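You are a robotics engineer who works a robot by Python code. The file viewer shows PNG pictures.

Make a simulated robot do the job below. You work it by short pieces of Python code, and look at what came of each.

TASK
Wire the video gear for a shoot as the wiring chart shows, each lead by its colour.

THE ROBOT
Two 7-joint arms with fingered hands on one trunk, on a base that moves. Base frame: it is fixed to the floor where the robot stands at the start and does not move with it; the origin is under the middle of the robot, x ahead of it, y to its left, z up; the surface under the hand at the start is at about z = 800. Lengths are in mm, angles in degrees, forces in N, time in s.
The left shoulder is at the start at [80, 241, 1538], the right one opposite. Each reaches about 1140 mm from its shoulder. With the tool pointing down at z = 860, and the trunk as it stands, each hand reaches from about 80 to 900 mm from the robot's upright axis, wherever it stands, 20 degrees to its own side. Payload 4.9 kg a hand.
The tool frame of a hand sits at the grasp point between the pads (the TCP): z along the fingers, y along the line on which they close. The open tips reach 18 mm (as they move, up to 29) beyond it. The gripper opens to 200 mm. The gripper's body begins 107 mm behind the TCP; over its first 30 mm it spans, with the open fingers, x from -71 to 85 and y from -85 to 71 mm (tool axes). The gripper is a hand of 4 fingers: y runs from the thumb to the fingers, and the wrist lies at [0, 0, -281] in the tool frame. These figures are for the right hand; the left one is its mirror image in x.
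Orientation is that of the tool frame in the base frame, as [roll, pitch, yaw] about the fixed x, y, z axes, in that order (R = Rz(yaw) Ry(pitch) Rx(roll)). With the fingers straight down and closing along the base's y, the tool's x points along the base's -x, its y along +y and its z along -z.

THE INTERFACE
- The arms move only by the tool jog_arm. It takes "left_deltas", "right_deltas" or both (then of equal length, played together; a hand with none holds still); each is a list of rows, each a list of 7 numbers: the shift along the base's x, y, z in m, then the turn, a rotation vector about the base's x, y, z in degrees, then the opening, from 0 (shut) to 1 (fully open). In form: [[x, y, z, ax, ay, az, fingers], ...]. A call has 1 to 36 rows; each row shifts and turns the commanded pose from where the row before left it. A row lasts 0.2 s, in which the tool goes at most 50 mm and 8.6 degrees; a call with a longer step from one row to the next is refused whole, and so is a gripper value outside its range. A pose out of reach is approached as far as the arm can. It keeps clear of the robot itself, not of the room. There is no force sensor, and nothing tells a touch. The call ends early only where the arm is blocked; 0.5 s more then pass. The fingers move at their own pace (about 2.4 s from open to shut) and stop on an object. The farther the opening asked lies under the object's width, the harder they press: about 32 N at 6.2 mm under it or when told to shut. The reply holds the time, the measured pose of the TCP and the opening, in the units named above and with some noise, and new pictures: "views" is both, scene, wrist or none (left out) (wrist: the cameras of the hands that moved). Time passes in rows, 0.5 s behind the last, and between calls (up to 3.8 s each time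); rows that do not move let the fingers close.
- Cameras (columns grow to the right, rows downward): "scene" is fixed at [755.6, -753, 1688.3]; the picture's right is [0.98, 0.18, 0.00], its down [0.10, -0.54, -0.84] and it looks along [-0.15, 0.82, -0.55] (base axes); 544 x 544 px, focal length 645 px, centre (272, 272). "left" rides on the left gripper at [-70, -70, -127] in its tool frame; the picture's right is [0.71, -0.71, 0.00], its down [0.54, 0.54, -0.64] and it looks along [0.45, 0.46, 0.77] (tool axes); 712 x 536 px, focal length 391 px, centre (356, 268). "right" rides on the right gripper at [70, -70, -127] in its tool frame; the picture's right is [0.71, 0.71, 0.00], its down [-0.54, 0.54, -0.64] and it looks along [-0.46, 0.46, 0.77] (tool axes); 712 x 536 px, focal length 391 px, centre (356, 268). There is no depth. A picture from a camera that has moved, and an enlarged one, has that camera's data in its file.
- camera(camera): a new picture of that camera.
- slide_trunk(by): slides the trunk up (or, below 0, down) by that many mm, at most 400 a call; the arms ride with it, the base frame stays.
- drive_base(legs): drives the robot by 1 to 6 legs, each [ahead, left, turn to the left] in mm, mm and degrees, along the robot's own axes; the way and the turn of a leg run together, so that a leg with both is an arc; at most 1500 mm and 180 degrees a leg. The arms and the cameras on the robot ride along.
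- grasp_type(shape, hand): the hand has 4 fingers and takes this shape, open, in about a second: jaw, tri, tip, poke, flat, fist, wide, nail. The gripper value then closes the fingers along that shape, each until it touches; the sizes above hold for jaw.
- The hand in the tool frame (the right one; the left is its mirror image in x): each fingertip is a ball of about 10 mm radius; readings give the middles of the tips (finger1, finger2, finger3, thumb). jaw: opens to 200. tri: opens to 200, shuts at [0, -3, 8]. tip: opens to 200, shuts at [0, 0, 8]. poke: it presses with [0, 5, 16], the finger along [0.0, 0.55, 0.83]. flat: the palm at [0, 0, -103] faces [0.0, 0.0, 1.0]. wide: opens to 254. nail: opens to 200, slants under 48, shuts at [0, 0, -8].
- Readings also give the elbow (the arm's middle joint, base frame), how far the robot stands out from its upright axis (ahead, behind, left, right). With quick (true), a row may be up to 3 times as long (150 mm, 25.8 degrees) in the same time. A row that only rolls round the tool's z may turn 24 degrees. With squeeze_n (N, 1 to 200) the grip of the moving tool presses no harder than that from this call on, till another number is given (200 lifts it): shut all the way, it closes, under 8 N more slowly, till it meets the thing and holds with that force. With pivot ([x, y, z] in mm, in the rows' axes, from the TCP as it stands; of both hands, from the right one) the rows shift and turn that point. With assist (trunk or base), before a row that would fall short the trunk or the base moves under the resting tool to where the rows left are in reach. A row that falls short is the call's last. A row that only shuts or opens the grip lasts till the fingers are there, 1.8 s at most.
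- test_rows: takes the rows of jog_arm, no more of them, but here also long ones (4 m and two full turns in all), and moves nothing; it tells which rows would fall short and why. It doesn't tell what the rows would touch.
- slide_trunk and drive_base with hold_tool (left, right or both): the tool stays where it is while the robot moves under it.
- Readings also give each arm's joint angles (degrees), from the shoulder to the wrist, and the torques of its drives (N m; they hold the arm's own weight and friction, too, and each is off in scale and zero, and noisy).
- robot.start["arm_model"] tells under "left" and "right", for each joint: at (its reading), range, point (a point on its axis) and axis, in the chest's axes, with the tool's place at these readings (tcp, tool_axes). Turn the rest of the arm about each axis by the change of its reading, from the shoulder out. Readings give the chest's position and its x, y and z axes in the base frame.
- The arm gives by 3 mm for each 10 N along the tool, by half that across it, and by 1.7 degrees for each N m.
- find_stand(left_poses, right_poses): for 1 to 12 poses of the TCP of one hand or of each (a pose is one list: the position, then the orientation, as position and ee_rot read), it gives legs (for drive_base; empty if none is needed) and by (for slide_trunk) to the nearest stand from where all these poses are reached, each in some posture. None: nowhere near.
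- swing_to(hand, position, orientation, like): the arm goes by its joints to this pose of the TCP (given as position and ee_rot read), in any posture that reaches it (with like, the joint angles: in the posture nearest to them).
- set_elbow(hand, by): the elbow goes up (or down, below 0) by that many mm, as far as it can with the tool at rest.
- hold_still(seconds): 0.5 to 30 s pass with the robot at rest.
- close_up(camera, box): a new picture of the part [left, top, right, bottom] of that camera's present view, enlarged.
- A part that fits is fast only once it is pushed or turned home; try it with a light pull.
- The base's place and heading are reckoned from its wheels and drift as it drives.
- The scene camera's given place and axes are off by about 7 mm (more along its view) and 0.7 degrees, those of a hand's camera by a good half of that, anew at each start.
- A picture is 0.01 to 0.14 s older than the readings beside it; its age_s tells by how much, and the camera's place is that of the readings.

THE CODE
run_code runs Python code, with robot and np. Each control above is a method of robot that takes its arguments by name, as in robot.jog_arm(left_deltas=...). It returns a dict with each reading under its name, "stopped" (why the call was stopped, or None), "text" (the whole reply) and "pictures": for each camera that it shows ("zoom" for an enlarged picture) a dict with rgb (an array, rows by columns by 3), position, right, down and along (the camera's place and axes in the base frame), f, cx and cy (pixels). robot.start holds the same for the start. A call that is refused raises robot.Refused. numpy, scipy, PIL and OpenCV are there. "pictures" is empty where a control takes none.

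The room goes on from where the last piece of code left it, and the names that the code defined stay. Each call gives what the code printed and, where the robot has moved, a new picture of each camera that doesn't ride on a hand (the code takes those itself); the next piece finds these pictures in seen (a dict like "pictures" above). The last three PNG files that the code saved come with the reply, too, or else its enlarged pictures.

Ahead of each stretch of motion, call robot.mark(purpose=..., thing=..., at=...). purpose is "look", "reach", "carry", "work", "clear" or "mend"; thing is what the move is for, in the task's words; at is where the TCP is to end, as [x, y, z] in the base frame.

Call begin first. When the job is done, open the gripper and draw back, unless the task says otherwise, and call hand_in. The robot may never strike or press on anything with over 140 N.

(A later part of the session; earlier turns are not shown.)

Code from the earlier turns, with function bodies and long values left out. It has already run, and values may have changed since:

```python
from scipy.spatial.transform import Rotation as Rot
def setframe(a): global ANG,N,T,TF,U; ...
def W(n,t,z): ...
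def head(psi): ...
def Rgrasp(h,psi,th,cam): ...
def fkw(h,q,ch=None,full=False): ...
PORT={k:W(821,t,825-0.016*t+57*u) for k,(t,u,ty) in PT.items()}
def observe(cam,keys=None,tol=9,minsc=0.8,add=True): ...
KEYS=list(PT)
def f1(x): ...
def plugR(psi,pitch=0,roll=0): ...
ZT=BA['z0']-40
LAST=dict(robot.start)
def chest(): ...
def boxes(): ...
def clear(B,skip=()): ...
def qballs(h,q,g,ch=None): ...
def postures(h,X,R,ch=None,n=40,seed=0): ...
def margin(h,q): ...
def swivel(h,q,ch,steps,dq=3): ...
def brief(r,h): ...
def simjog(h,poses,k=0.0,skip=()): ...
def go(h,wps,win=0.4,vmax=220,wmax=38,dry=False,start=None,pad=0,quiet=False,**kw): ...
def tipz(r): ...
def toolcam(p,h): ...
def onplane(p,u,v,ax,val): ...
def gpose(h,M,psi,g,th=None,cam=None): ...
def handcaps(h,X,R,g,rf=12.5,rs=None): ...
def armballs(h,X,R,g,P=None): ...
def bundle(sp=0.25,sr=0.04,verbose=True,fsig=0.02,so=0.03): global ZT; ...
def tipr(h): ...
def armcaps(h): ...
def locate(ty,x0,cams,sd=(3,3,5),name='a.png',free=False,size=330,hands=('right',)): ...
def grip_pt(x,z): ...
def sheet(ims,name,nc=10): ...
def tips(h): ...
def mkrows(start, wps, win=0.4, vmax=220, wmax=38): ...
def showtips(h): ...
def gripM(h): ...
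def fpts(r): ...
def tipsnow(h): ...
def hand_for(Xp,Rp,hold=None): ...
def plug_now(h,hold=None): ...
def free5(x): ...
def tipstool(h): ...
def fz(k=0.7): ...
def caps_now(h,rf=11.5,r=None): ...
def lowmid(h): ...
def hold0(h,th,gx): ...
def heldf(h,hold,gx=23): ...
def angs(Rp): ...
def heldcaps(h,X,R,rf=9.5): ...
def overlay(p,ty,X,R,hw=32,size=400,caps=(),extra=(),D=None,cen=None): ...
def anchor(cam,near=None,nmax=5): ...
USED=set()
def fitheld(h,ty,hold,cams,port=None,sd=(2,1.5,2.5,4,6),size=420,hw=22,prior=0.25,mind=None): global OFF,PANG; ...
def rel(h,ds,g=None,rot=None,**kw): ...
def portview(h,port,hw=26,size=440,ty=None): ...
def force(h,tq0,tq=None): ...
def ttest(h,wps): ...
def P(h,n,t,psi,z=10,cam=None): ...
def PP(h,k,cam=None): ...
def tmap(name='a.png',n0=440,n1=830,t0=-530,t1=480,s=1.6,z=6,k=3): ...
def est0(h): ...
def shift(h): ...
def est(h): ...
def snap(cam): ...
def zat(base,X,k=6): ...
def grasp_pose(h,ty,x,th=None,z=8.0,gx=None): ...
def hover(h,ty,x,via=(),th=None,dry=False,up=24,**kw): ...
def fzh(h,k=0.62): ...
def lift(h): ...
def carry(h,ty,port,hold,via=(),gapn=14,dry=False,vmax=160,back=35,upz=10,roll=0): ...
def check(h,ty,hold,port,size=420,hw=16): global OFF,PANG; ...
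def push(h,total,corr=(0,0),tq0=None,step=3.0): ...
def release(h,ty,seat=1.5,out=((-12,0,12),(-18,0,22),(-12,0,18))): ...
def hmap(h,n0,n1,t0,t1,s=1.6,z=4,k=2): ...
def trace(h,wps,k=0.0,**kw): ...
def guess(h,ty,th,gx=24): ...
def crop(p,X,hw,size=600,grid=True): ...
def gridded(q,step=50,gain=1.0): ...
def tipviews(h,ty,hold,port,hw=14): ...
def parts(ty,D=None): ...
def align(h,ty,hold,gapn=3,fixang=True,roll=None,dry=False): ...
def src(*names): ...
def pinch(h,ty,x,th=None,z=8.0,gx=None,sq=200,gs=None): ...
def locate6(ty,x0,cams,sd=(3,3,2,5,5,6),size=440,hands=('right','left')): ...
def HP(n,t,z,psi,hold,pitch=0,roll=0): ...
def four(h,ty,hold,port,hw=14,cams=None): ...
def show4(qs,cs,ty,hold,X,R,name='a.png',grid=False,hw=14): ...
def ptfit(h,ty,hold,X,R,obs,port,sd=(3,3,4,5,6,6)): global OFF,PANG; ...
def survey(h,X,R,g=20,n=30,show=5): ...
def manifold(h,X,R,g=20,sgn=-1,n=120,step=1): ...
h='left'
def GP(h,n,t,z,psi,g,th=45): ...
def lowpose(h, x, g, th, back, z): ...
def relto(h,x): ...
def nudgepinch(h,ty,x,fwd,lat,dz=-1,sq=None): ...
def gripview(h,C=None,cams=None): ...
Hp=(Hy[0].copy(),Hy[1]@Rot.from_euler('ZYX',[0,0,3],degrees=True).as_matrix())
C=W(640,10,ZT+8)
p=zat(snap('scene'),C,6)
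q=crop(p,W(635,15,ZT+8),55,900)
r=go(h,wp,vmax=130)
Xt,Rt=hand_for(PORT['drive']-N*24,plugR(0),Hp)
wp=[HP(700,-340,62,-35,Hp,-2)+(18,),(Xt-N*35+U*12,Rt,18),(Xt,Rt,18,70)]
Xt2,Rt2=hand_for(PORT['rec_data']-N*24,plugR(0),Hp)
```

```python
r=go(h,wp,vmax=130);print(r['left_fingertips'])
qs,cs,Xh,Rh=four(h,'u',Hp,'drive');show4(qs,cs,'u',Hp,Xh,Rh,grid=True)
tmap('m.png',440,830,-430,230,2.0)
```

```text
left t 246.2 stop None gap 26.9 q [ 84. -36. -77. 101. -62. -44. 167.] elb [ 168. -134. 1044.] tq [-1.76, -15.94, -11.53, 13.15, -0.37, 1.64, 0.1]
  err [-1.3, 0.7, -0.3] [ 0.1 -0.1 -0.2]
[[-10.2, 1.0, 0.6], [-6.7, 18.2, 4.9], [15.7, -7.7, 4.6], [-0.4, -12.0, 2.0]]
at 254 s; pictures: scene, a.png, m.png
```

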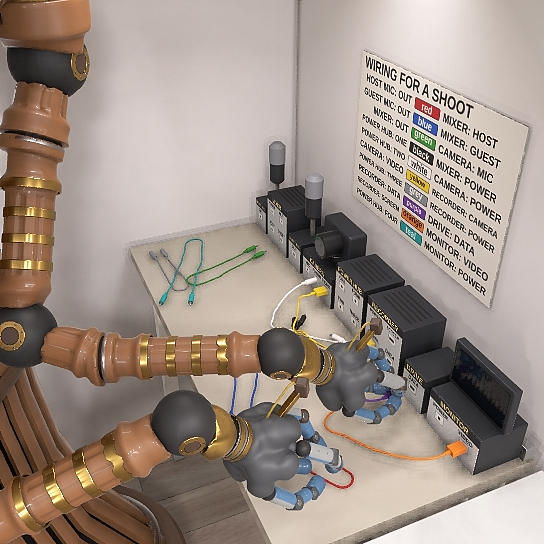

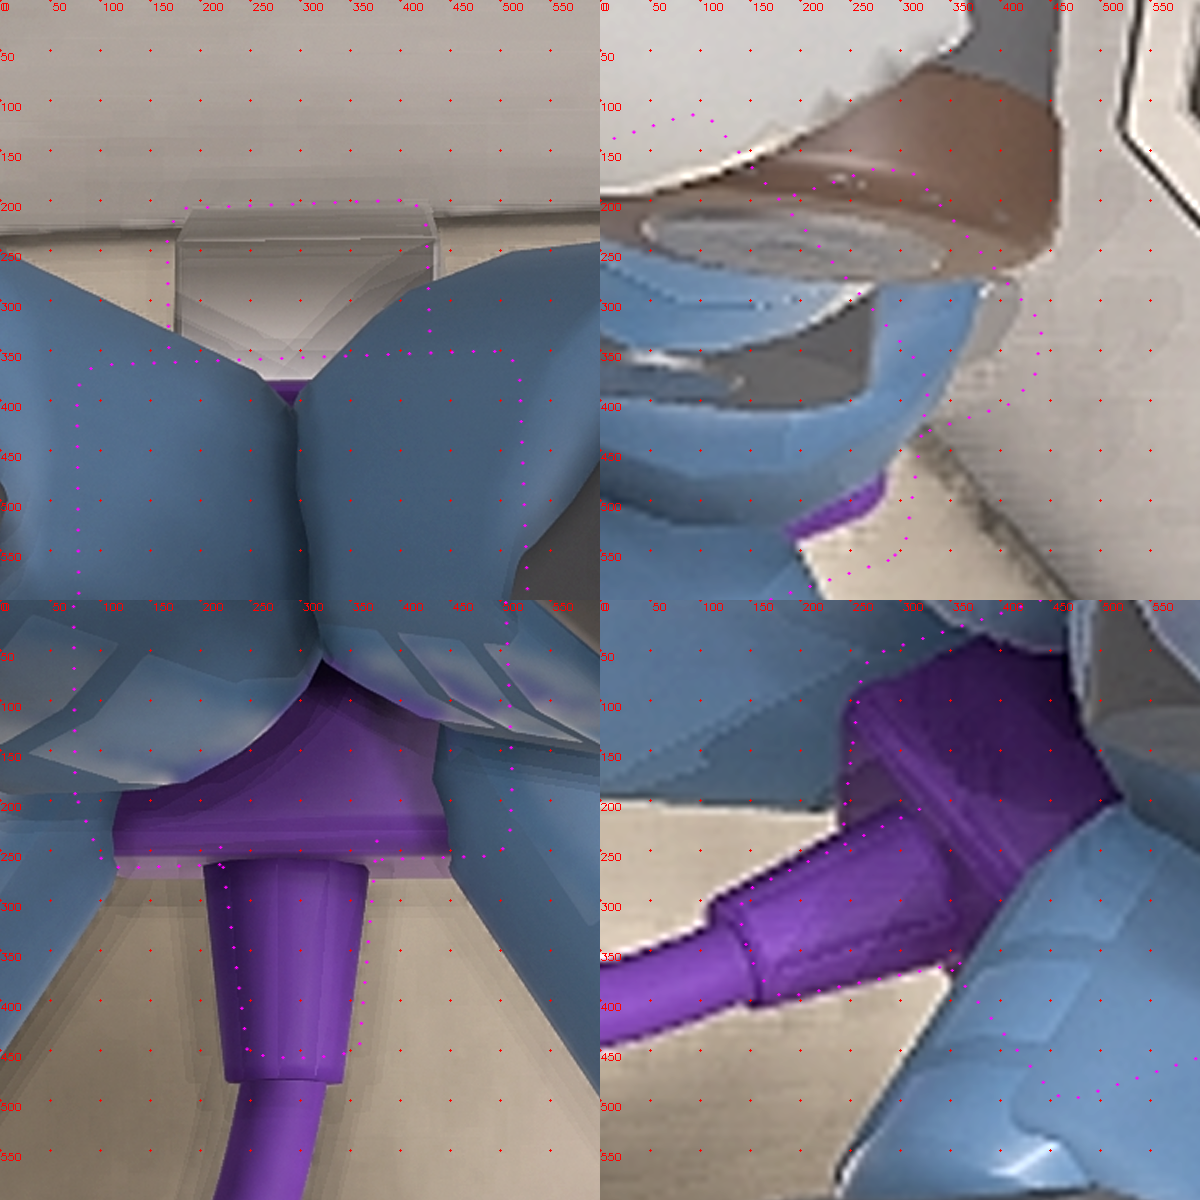

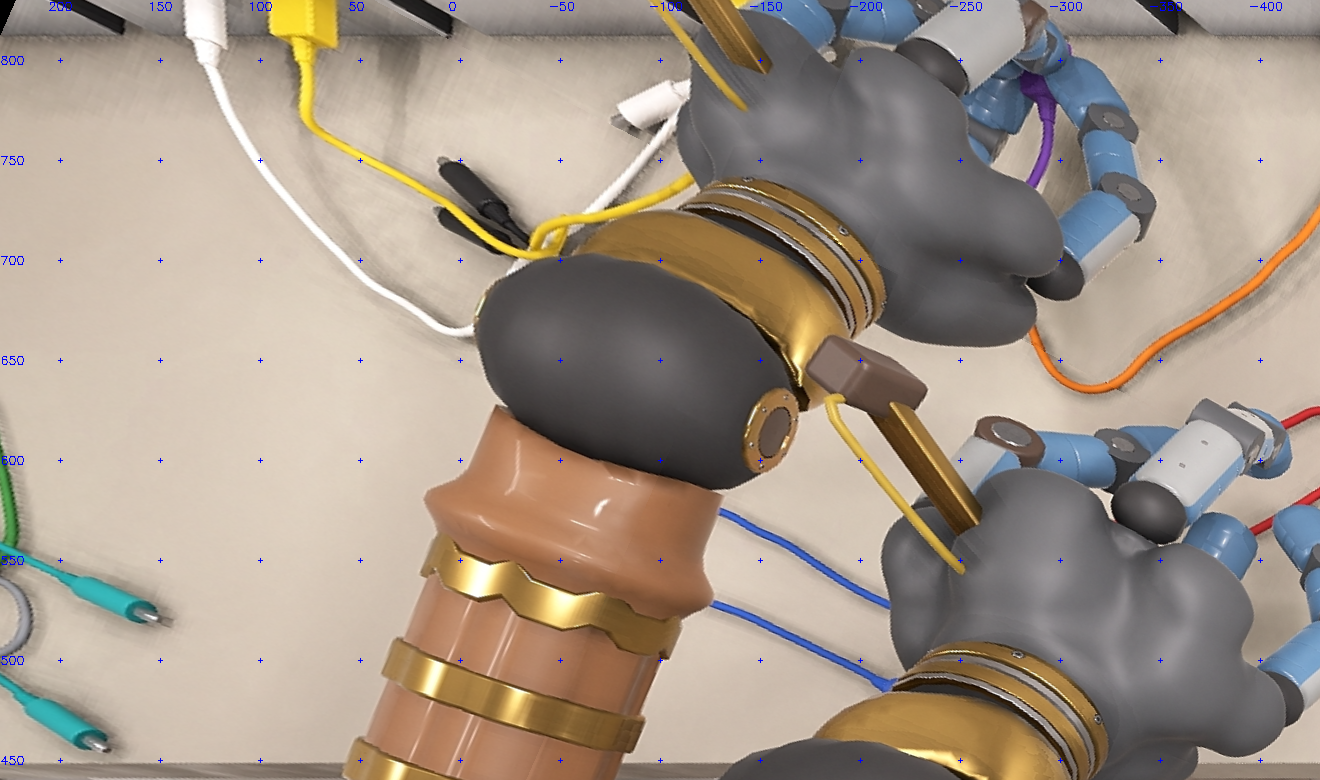

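```python
RE=((-28,6,4.8),(-28,-6,4.8));FT=((-0.35,6,5.65),(-0.35,-6,5.65))
obs=[(qs[0],(7.4,5.9,2.15),(176,241),3),(qs[0],(7.4,-5.9,2.15),(437,237),3),(qs[0],(9,5.45,1.7),(191,206),3),(qs[0],(9,-5.45,1.7),(425,203),3),(qs[0],FT,(288,380),5),
(qs[1],(9,-5.45,1.7),(418,290),8),(qs[1],(-0.4,-9.6,-5.6),(282,503),6),
(qs[2],(-37.6,0,0),(285,481),4),(qs[2],RE,(120,256),4),(qs[2],RE,(440,255),4),(qs[3],(-37.6,0,0),(130,352),5),(qs[3],(-27.6,9.6,5.6),(248,100),6)]
Hq=ptfit(h,'u',Hp,Xh,Rh,obs,'drive',sd=(4,4,4,10,15,12));show4(qs,cs,'u',Hq,Xh,Rh,name='b.png')
align(h,'u',Hq,4,dry=True)
```

```text
x [-1.6, 0.4, 0.4, -2.1, 6.3, -2.5] res [0.3, -0.4, -0.2, -0.6, -0.9, 0.9, 0.8, 0.4, -0.4, 0.2, -1.1, 1.3, 2.8, -0.1, -1.3, -0.5, -0.6, 1.5, 0.5, -4.3, -5.6] sd [0.1, 0.1, 0.3, 0.3, 0.5, 2.2] 
tip-port [-18.4, -0.9, 2.6] [-2.3, 6.4, -2.4]
4 rows (array([ 94., -39., -83.,  99., -62., -50., 161.]), 0, (11, 'finger', 'row'), array([ 192., -176., 1059.])) ['every row is in reach']
at 256 s; pictures: scene, b.png
```

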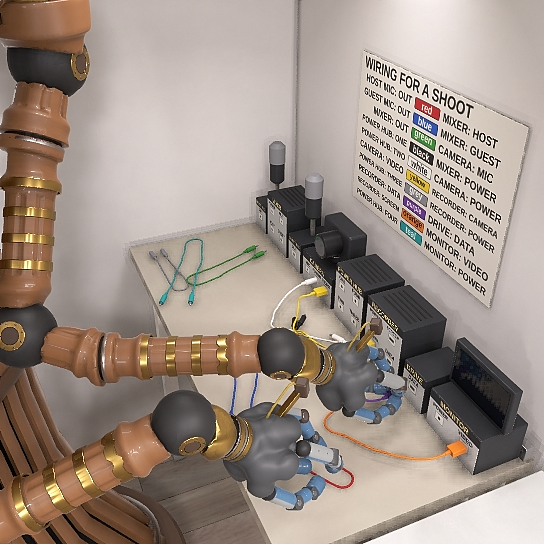

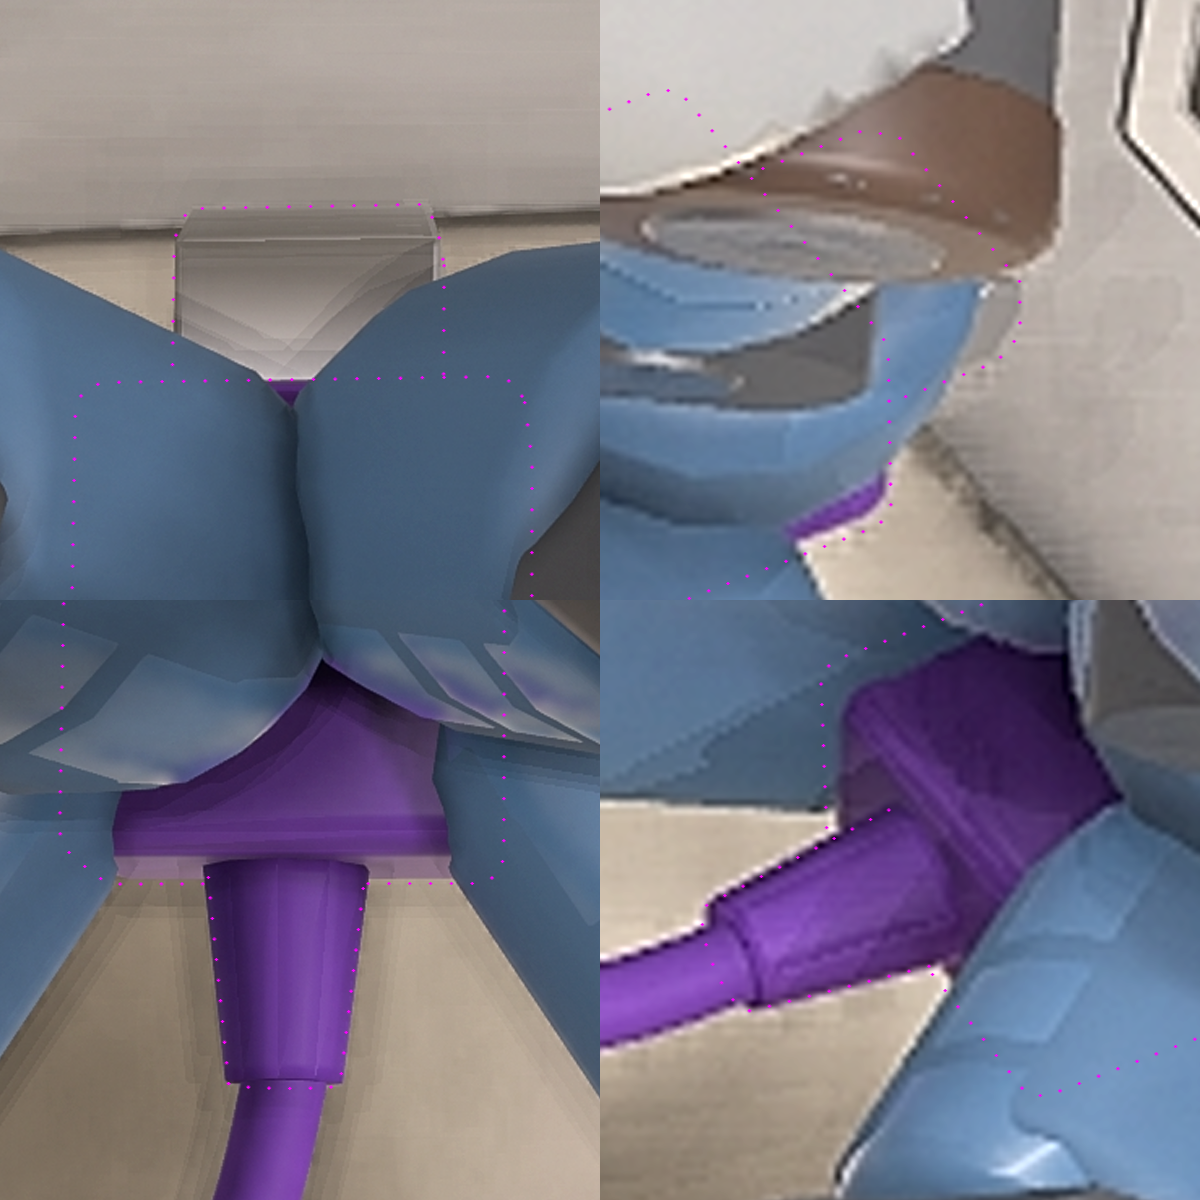

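```python
Hq=ptfit(h,'u',Hp,Xh,Rh,obs[:-1]+[(qs[3],((-27.6,9,5.6),(-27.6,-9,5.6)),(270,122),5),(qs[3],((-27.6,9,5.6),(-27.6,-9,5.6)),(410,275),5)],'drive',sd=(4,4,4,10,15,6))
align(h,'u',Hq,4)
ims=check(h,'u',Hq,'drive',size=520,hw=13);sheet(ims,'a.png');TQ0=LAST[h+'_joint torques']
X,R=est(h);print('face',f1((X+R@Hq[0])@TF));showtips(h);brief(LAST,h)
```

```text
x [-1.8, 0.4, 1.1, -2.0, 5.7, -2.8] res [0.1, -0.3, -0.1, -0.8, -1.0, 1.0, 0.8, 0.3, -0.2, -0.0, -1.7, 0.8, 1.9, 0.1, -0.9, -0.5, -0.4, 1.1, -1.6, 0.4, -2.3] sd [0.1, 0.1, 0.3, 0.3, 0.5, 1.9] 
tip-port [-18.6, -0.9, 3.0] [-2.3, 5.8, -2.7]
check [0.0, -0.2, -0.2] 1 tip-port [-4.1, -0.3, 2.2] [0.3, 0.3, -0.2]
face [801.5, -321.2, 842.0]
  tips [[-10.2, 1.0, 0.6], [-6.7, 18.2, 4.9], [15.7, -7.7, 4.6], [-0.4, -12.0, 2.0]] 
  in table frame [[784.0, -314.7, 60.0], [777.3, -303.9, 47.0], [779.1, -338.1, 46.3], [786.7, -330.8, 59.4]]
left t 259.8 stop None gap 26.9 q [ 93. -43. -80.  99. -65. -46. 160.] elb [ 182. -186. 1076.] tq [-1.85, -20.0, -13.19, 11.9, -0.26, 1.78, 0.21]
at 265 s; pictures: scene, a.png
```

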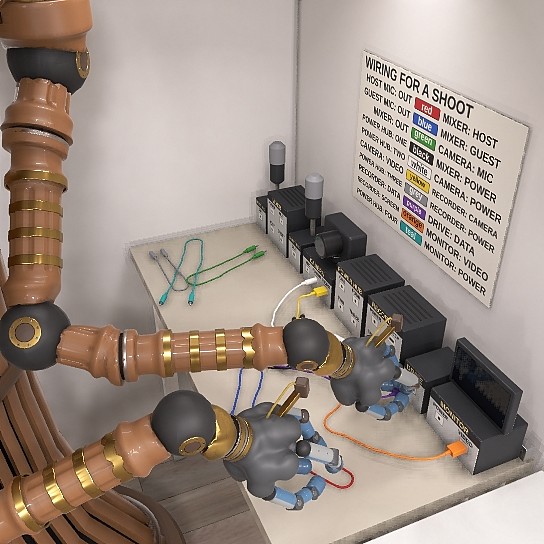

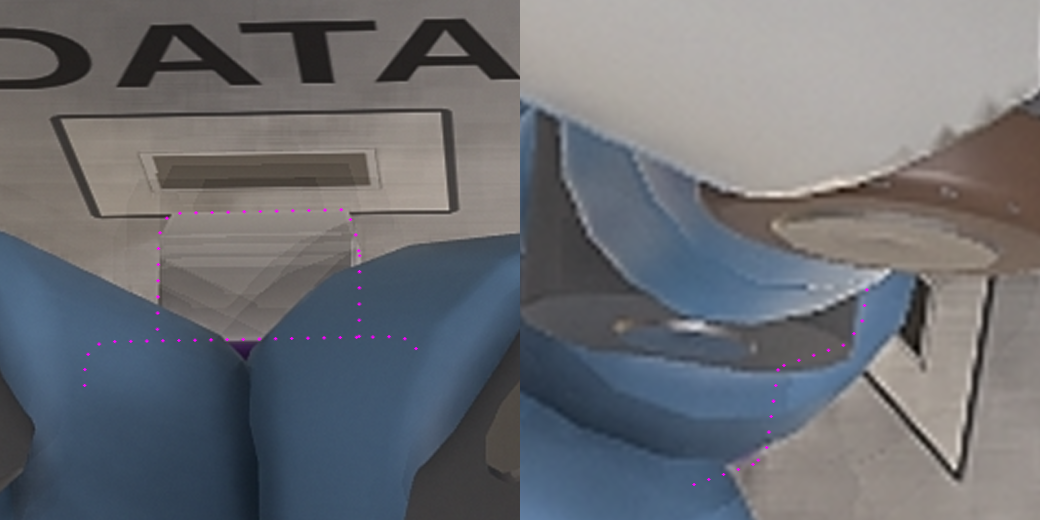

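```python
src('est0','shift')
res,ims=observe('left',[k for k in KEYS if k not in USED],minsc=0.8,add=False);print({k:f1(v) for k,v in res.items()})
print([f1(snap('left')['position']@TF) for i in range(3)], f1(est0(h)[0]@TF), f1(np.array(LAST['left_position'])@TF), f1(fkw(h,LAST[h+'_joint angles'],chest())[0]@TF))
sheet([snap('left')['rgb']]+[np.vstack(ims[:3])] if len(ims)>=1 else [snap('left')['rgb']],'a.png')
```

```text
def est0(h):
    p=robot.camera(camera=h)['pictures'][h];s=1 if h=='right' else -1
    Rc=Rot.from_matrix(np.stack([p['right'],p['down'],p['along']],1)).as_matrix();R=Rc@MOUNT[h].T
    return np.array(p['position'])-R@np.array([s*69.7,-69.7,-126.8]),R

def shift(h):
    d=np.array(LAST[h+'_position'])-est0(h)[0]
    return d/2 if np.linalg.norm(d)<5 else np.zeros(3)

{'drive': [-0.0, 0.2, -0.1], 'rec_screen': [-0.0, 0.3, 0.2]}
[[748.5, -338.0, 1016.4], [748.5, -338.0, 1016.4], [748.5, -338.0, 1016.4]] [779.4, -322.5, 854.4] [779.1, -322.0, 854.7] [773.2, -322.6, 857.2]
at 271 s; pictures: a.png
```

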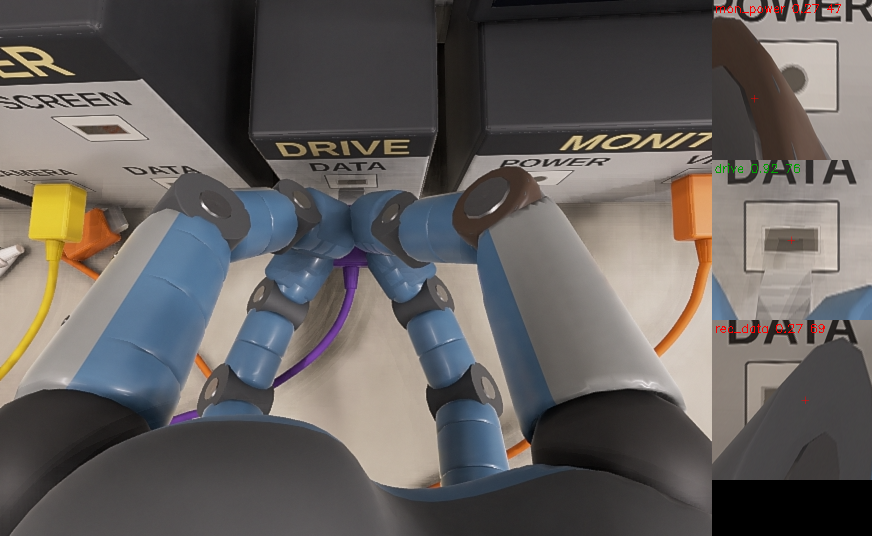

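```python
qs,cs,Xh,Rh=four(h,'u',Hq,'drive');show4(qs,cs,'u',Hq,Xh,Rh,grid=True)
```

```text
at 278 s; pictures: a.png
```

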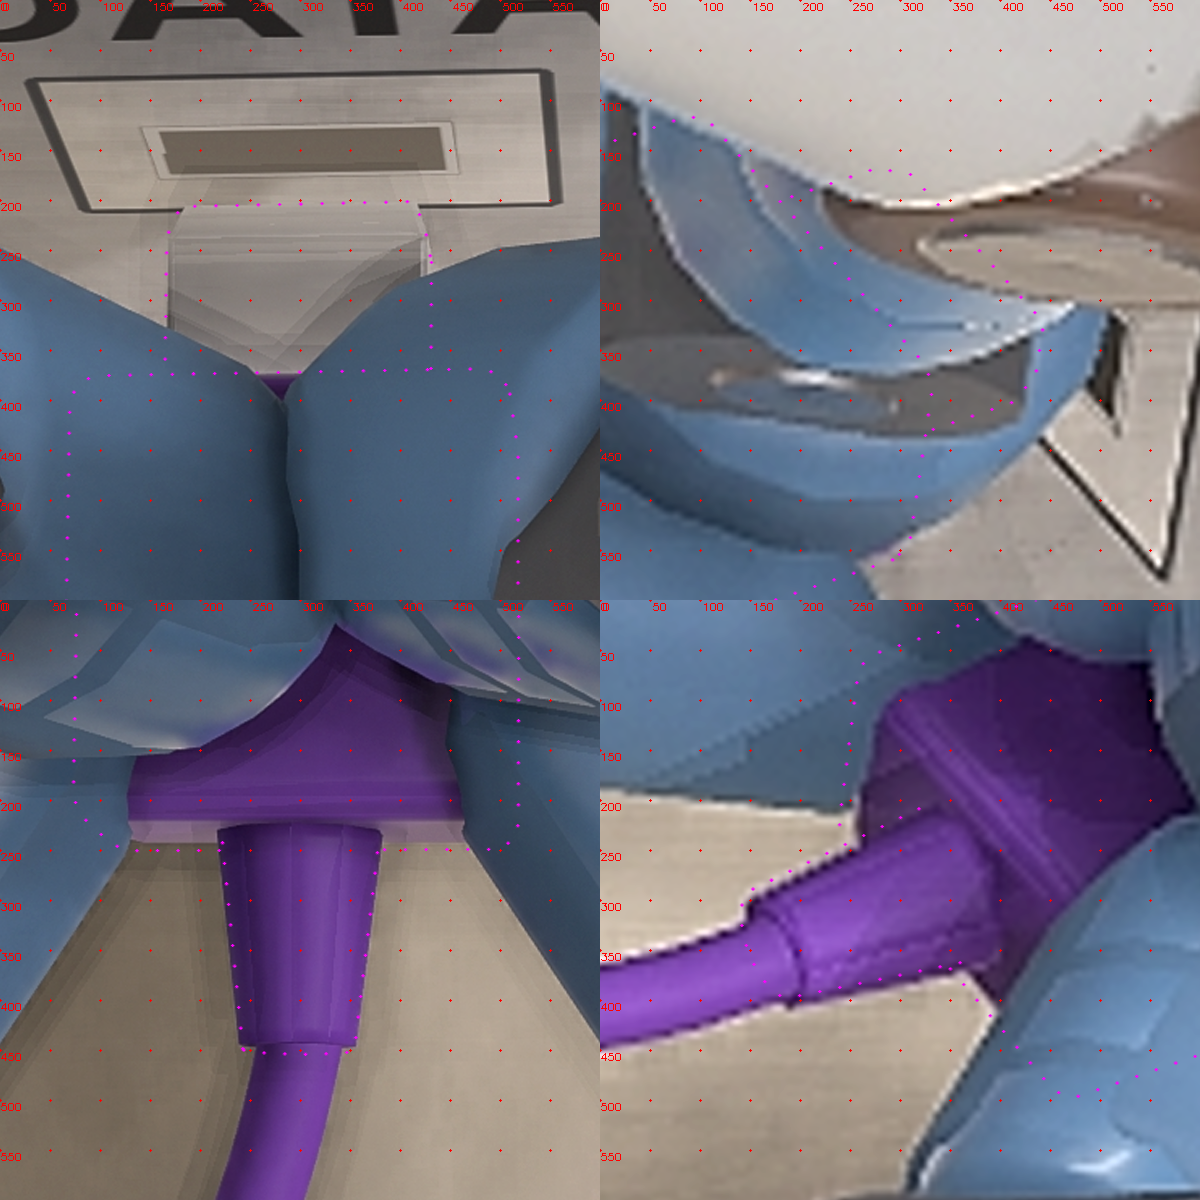

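```python
robot.mark(purpose='work',thing='purple lead into drive data socket',at=[float(v) for v in X+N*19])
F=push(h,19.5,(0.3,-1.7))
sheet(portview(h,'drive',hw=22,size=520),'a.png');X,R=est(h);print('face',f1((X+R@Hq[0])@TF))
```

```text
left t 280.1 stop None gap 27.1 tq [3.05, -17.62, -13.67, 13.37, -0.46, 3.7, 0.14] 
  tips [[-9.0, 0.9, 0.1], [-6.7, 18.2, 4.9], [15.9, -7.0, 4.3], [-0.4, -12.0, 2.0]]
  force [12.1, -1.3, -2.3]
face [817.0, -320.3, 840.2]
at 284 s; pictures: scene, a.png
```

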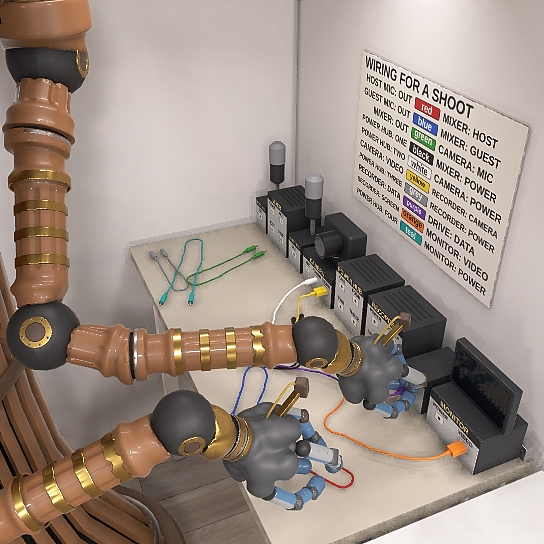

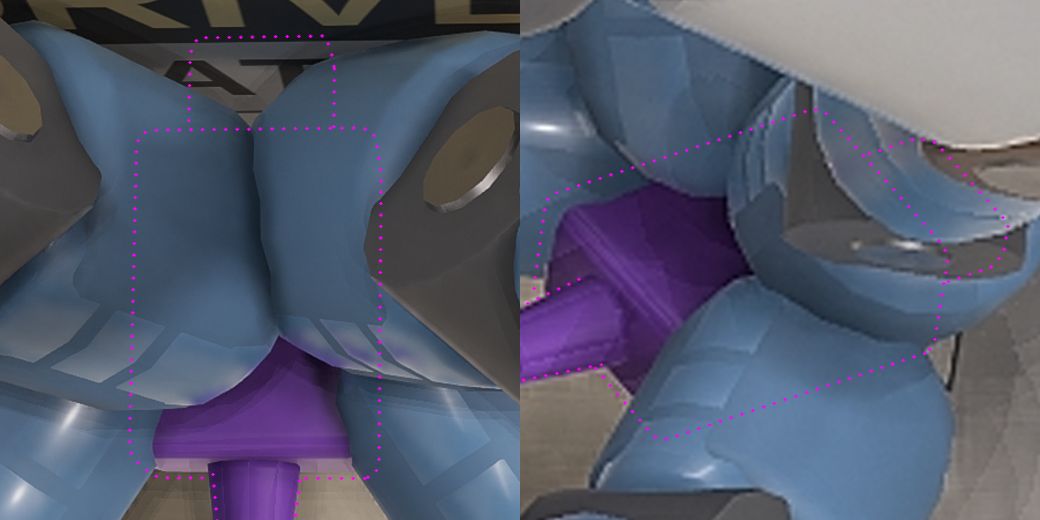

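```python
park=GP(h,640,150,130,-20,36)
robot.mark(purpose='clear',thing='purple lead plug',at=[float(v) for v in park[0]])
release(h,'u',seat=1.0);USED.add('drive')
sheet(portview(h,'drive',hw=26,size=520),'a.png')
wp=[GP(h,700,-200,135,-20,36),park]
trace(h,wp)
```

```text
left t 287.3 stop None gap 35.6 tq [-0.79, -21.16, -13.53, 11.42, -0.39, 1.56, 0.2] 
  tips [[-28.3, 0.2, 8.5], [-0.3, 28.4, 7.9], [28.1, -0.3, 8.2], [0.3, -28.2, 7.9]]
14 rows; q [ 41. -31.  20. 146.  39. -79.  99.] err 6 elbow t [-194, -162, -95, -65, -52, 29, 73, 75] clear (52, 'finger', 'rec/hub')
   ['left hand would fall short: row 2 (row 2: joint 4 at its end (1 is at the shoulder); short by 190.0 mm and 0.0 degrees; another posture of the arm reaches the last pose; ']
at 287 s; pictures: scene, a.png
```

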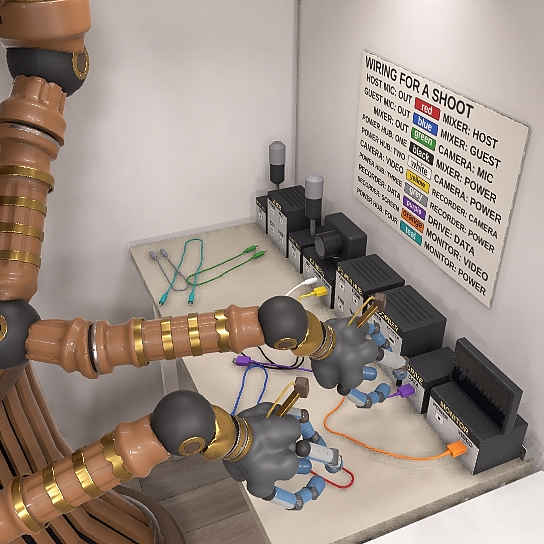

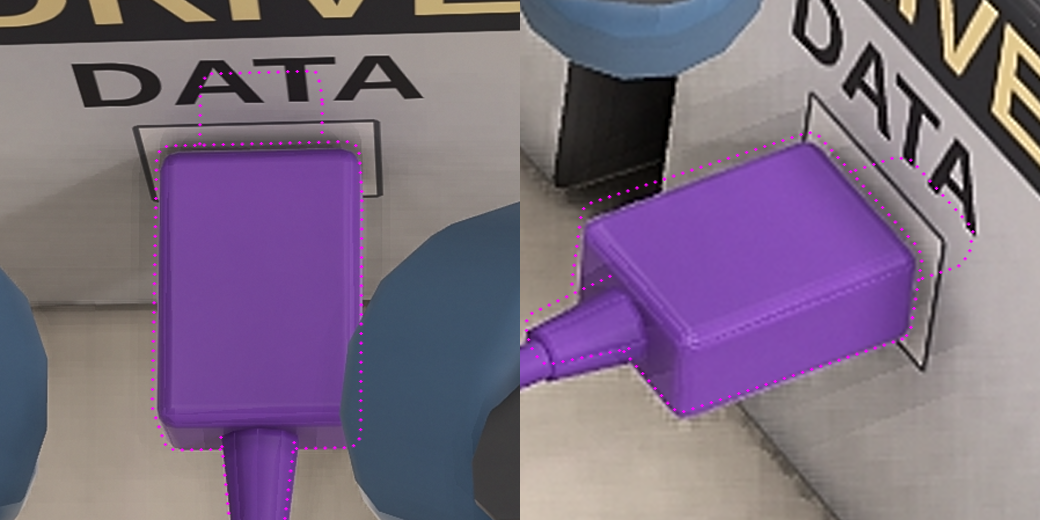

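```python
park=GP(h,715,215,105,-12,29)
wp=[GP(h,725,-180,125,-18,36),GP(h,725,50,120,-18,29),park]
trace(h,wp)
if 'every row' in ttest(h,wp)[0]:
    robot.mark(purpose='clear',thing='purple lead plug',at=[float(v) for v in park[0]])
    r=go(h,wp,squeeze_n=200)
    tmap('m.png',440,830,-500,130,2.6)
```

```text
15 rows; q [ 83. -19. -10. 135.  31. -86.  90.] err 0 elbow t [-194, -165, -100, -68, -53, -37, -22, -1] clear (46, 'finger', 'rec/hub')
   ['every row is in reach']
left t 291.2 stop None gap 29.6 q [ 80. -19.  -8. 136.  32. -87.  90.] elb [230.   9. 976.] tq [-1.57, 4.5, -2.88, 14.47, 1.25, 1.4, 0.11]
  err [-0.5, -0.8, 0.9] [-0.2  0.1 -0.3]
at 291 s; pictures: scene, m.png
```

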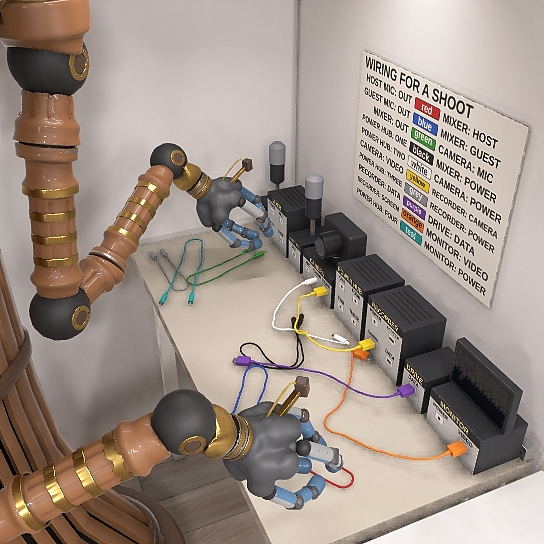

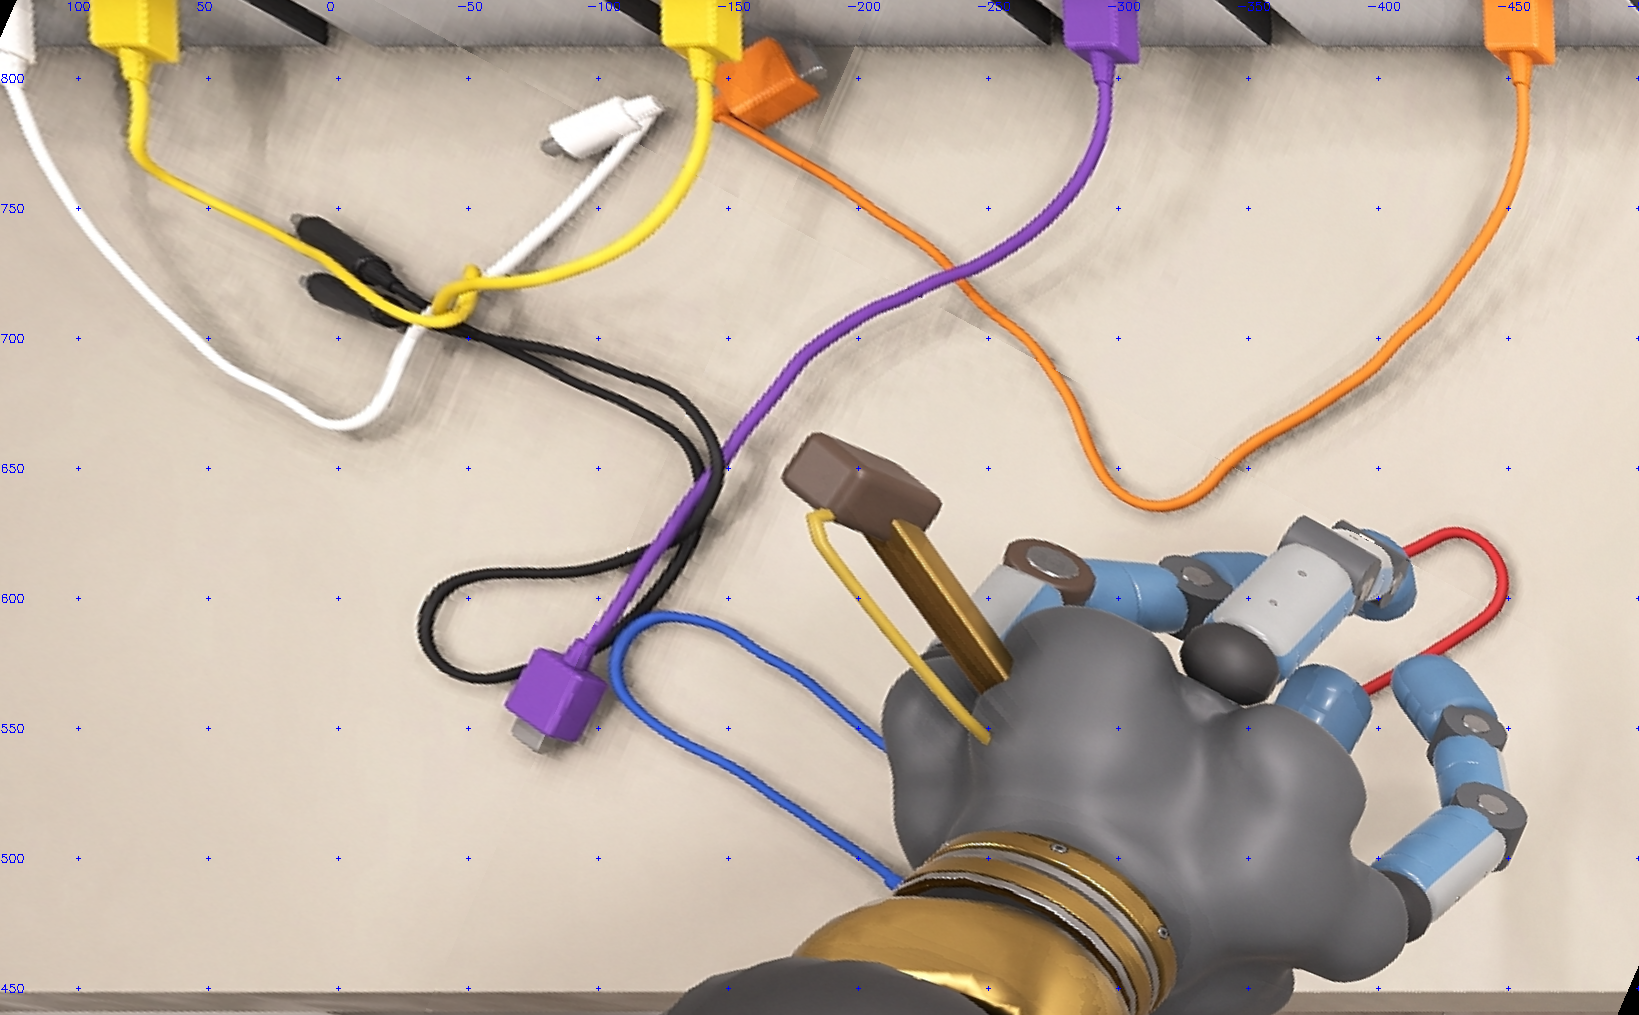

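```python
def post(h,n,t,z,psi,g=8,th=0):
    R=Rgrasp(h,psi,th,'T');return (W(n,t,ZT+z)-R@np.array([0,0,8.]),R,g)
im=tmap(None,530,700,-170,10,5.5);sheet([im],'a.png')
h='left'
wp=[post(h,640,80,110,-35,8,18),post(h,590,-56,60,-45),post(h,590,-56,11,-45)+(60,),post(h,605,110,11,-45)+(110,),post(h,625,285,11,-45)+(110,)]
trace(h,wp[:3]);trace(h,wp)
```

```text
15 rows; q [ -69.  -31.   54.  128.   26. -107.  150.] err 0 elbow t [10, 12, 20, 29, 217, 280, 281, 286] clear (71, 'finger', 'mixer')
   ['every row is in reach']
30 rows; q [-44. -58.  61. 122.  48. -86. 119.] err 0 elbow t [10, 12, 21, 30, 265, 275, 281, 299, 334, 365, 392, 413, 430, 444, 455, 460] clear (-30, 'elbow', 'lwall')
   ['every row is in reach']
at 291 s; pictures: scene, a.png
```

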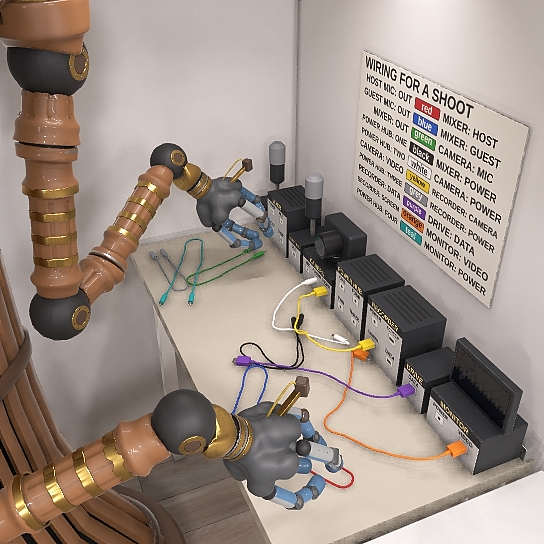

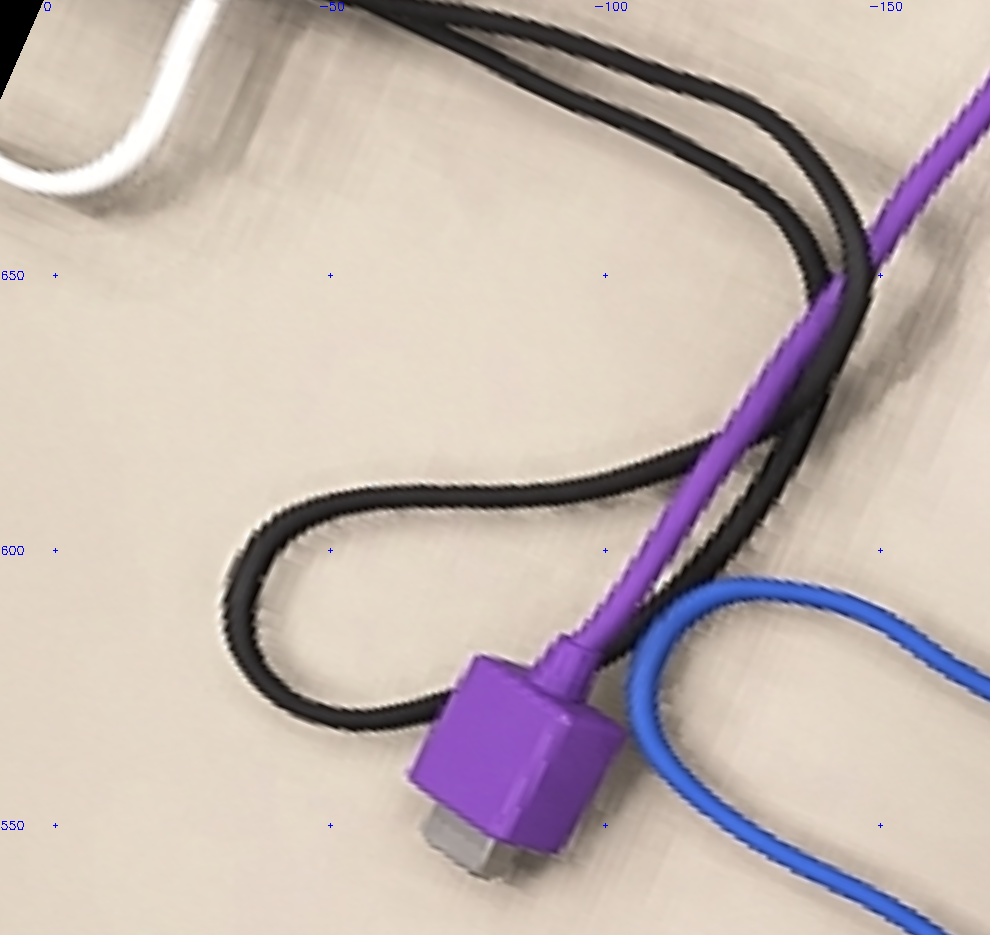

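```python
def fpost(h,n,t,z,psi,g,th,side,roll=0):
    # one lower fingertip (side -1: the right one, +1: the left one) at (n,t,z); roll>0 lifts the other one
    R=Rgrasp(h,psi,th,'T');R=Rot.from_rotvec(R[:,2]*np.radians(-side*roll)).as_matrix()@R
    s=1 if h=='right' else -1;r=g/2+10;c=[np.array([0,r,8.]),np.array([-s*r,0,8.])];q=np.cross(U,head(psi))
    c.sort(key=lambda v:-side*(R@v)@q)
    return (W(n,t,ZT+z)-R@c[0],R,g)
def alltips(h,p): 
    s=1 if h=='right' else -1;r=p[2]/2+10
    return [f1((p[0]+p[1]@np.array(v))@TF-[0,0,ZT]) for v in ([s*r,0,8],[0,r,8],[-s*r,0,8],[0,-r,8])]
for th,psi in ((32,-5),(36,-5)):
    F=lambda n,t,z,ps=psi: fpost(h,n,t,z,ps,34,th,-1,15)
    print(alltips(h,F(592,-52,10.5)))
    wp=[F(660,80,95),F(595,-45,55),F(592,-52,10.5)+(60,),F(605,110,10.5)+(110,),F(625,270,10.5)+(110,)]
    trace(h,wp)
```

```text
[[633.9, -28.6, 35.3], [603.6, -16.0, 15.7], [592.0, -52.0, 10.5], [622.3, -64.6, 30.0]]
27 rows; q [ 63. -21.  12. 129.  26. -85.  78.] err 0 elbow t [10, -6, -28, -56, -70, -69, -62, -48, -35, -23, -10, 3, 19, 33] clear (71, 'finger', 'mixer')
   ['every row is in reach']
[[632.0, -28.4, 38.0], [603.2, -16.0, 16.3], [592.0, -52.0, 10.5], [620.9, -64.4, 32.2]]
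27 rows; q [ 61. -24.  15. 129.  31. -80.  77.] err 0 elbow t [10, -11, -44, -76, -93, -92, -82, -62, -45, -29, -14, 1, 17, 31] clear (71, 'finger', 'mixer')
   ['every row is in reach']
at 291 s; pictures: scene
```

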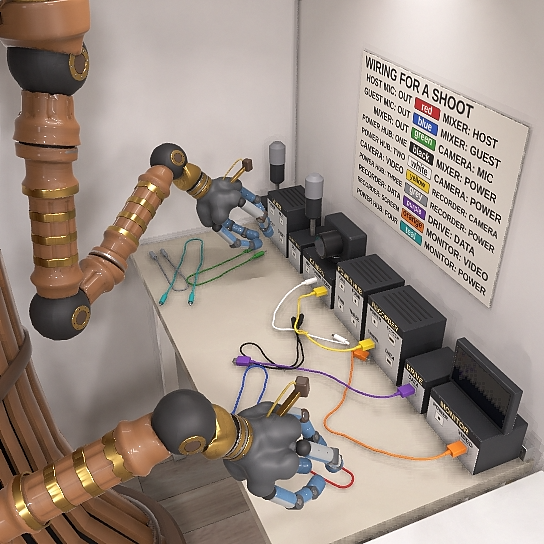

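```python
F=lambda n,t,z,ps=-5: fpost(h,n,t,z,ps,34,32,-1,15)
robot.mark(purpose='reach',thing='black lead loop',at=[float(v) for v in F(593,-50,10)[0]])
go(h,[F(660,80,95),F(596,-46,55),F(593,-50,10)+(60,)]);showtips(h);i0=fzh(h,0.9)
robot.mark(purpose='work',thing='black lead, drawn out from under the other leads',at=[float(v) for v in F(610,130,10)[0]])
go(h,[F(610,130,10)+(110,)]);showtips(h)
sheet([i0,fzh(h,0.9)],'a.png');tmap('m.png',440,830,-330,330,2.4)
```

```text
left t 294.6 stop None gap 35.5 q [ 77. -54. -33. 137. -10. -60.  89.] elb [  70. -161. 1114.] tq [-1.33, -12.9, -7.98, 14.03, 0.77, 1.11, 0.09]
  err [-0.7, 1.8, 1.0] [ 0.1 -0.3  0.3]
  tips [[-26.8, 0.2, 7.3], [0.5, 27.5, 7.9], [26.6, -0.1, 8.1], [0.1, -28.2, 7.4]] 
  in table frame [[633.5, -24.6, 36.3], [603.2, -12.0, 16.0], [592.8, -48.2, 11.0], [622.7, -61.8, 31.3]]
left t 297.3 stop None gap 35.4 q [ 78. -37. -12. 138.  14. -77.  79.] elb [ 139.  -76. 1025.] tq [-0.36, -3.92, -3.0, 13.04, 0.32, 1.14, 0.11]
  err [1.2, -1.5, 0.2] [-0.  -0.3 -0.2]
  tips [[-26.8, 0.2, 7.3], [0.5, 27.5, 7.9], [25.8, 0.4, 8.6], [0.1, -28.2, 7.4]] 
  in table frame [[652.6, 152.0, 35.5], [622.4, 164.7, 15.1], [612.5, 129.4, 10.0], [641.6, 114.8, 30.6]]
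at 298 s; pictures: scene, a.png, m.png
```

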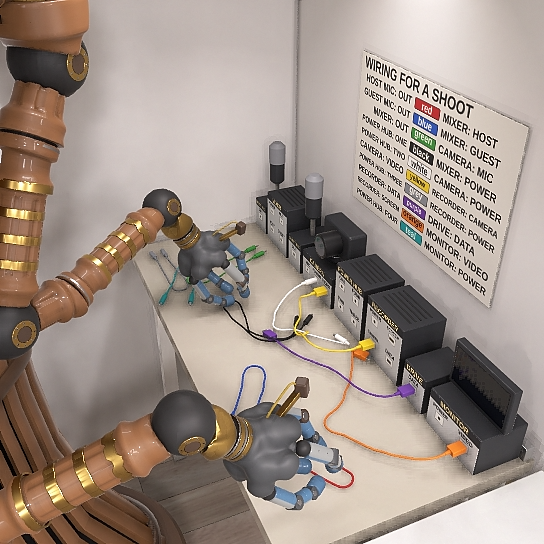

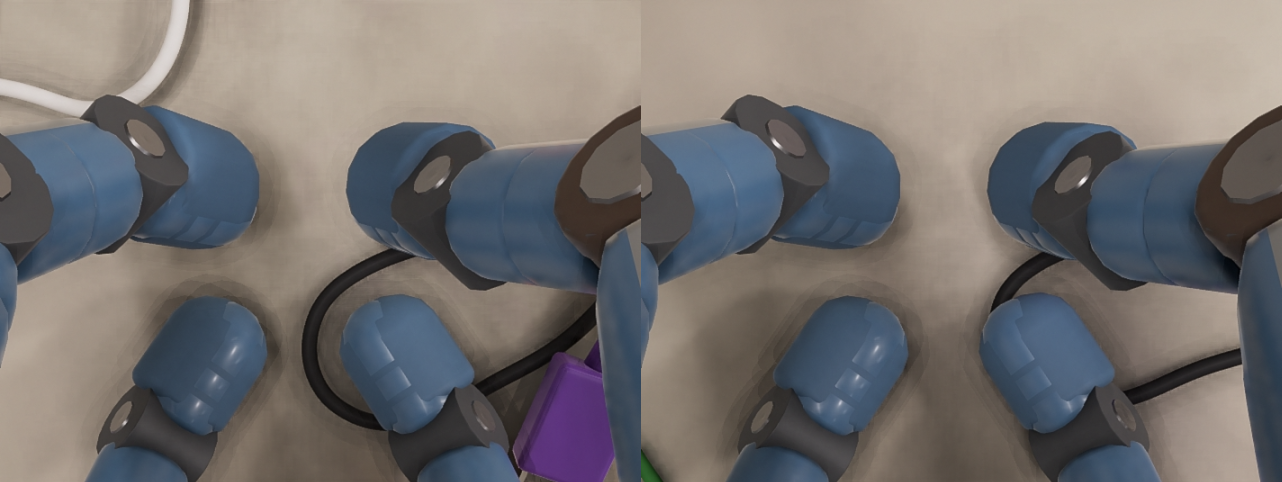

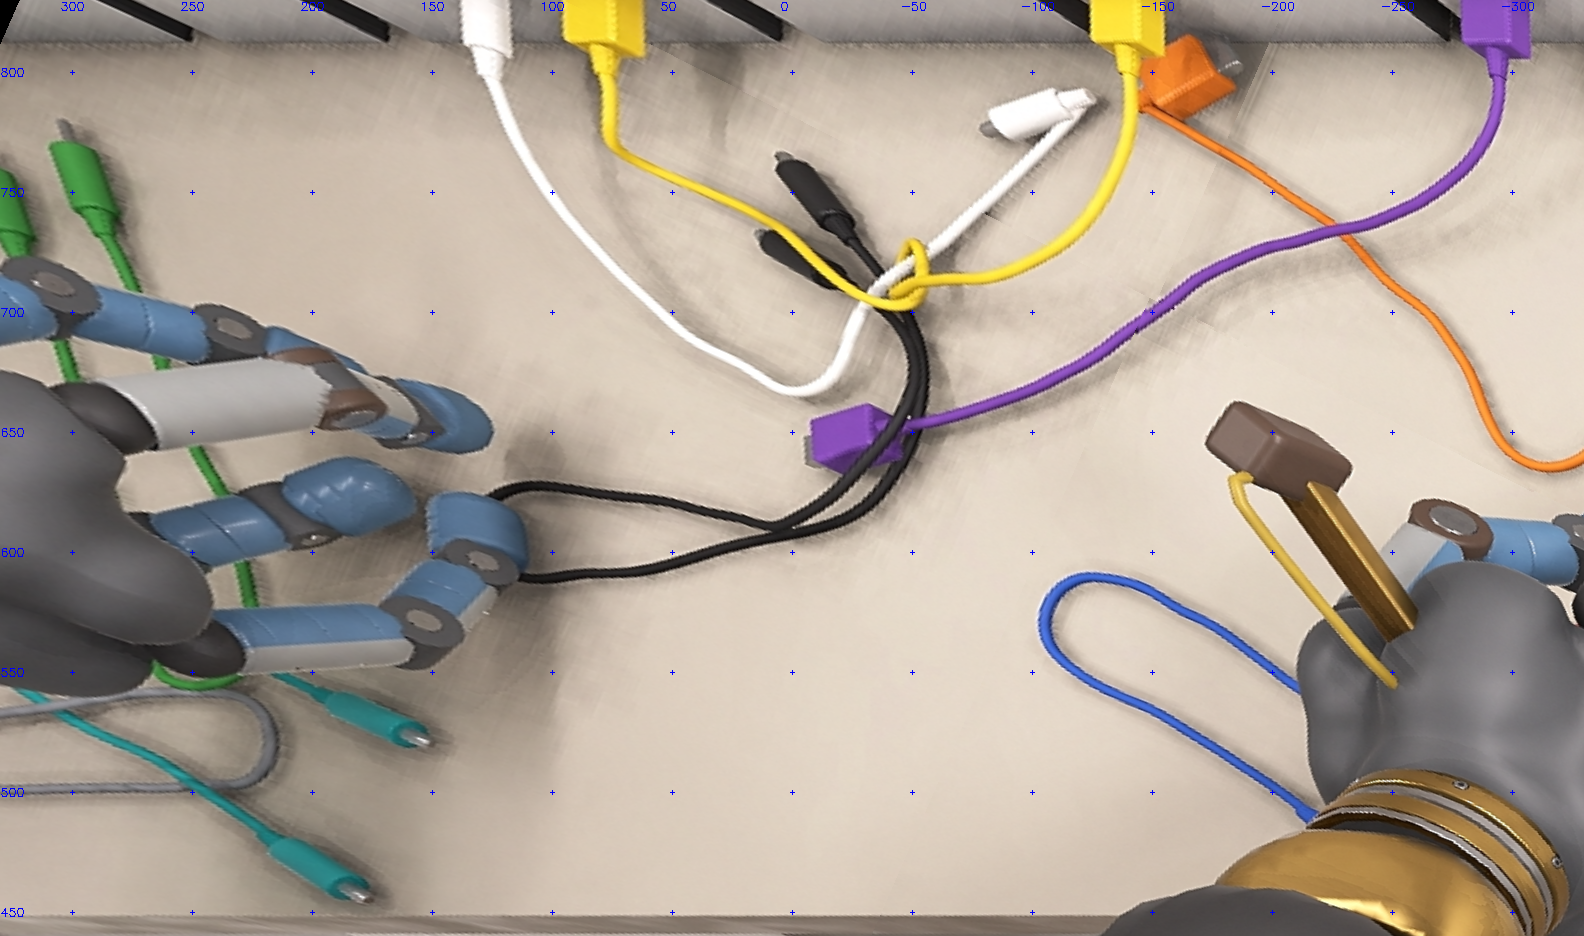

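```python
go(h,[F(612,218,10)+(110,)]);showtips(h)
sheet([fzh(h,0.9)],'a.png');tmap('m.png',440,830,-230,430,2.4)
```

```text
left t 299.5 stop None gap 35.5 q [ 80. -28.  -4. 134.  22. -85.  74.] elb [185. -36. 992.] tq [-1.11, 0.27, -1.33, 12.42, 0.23, 0.74, 0.07]
  err [-0.4, 1.0, 0.3] [-0.1  0.4  0.1]
  tips [[-26.8, 0.2, 7.3], [0.5, 27.5, 7.9], [26.7, 1.7, 8.0], [0.1, -28.2, 7.4]] 
  in table frame [[652.9, 242.6, 35.4], [622.4, 255.2, 15.2], [611.1, 220.6, 10.1], [641.9, 205.4, 30.6]]
at 300 s; pictures: scene, a.png, m.png
```

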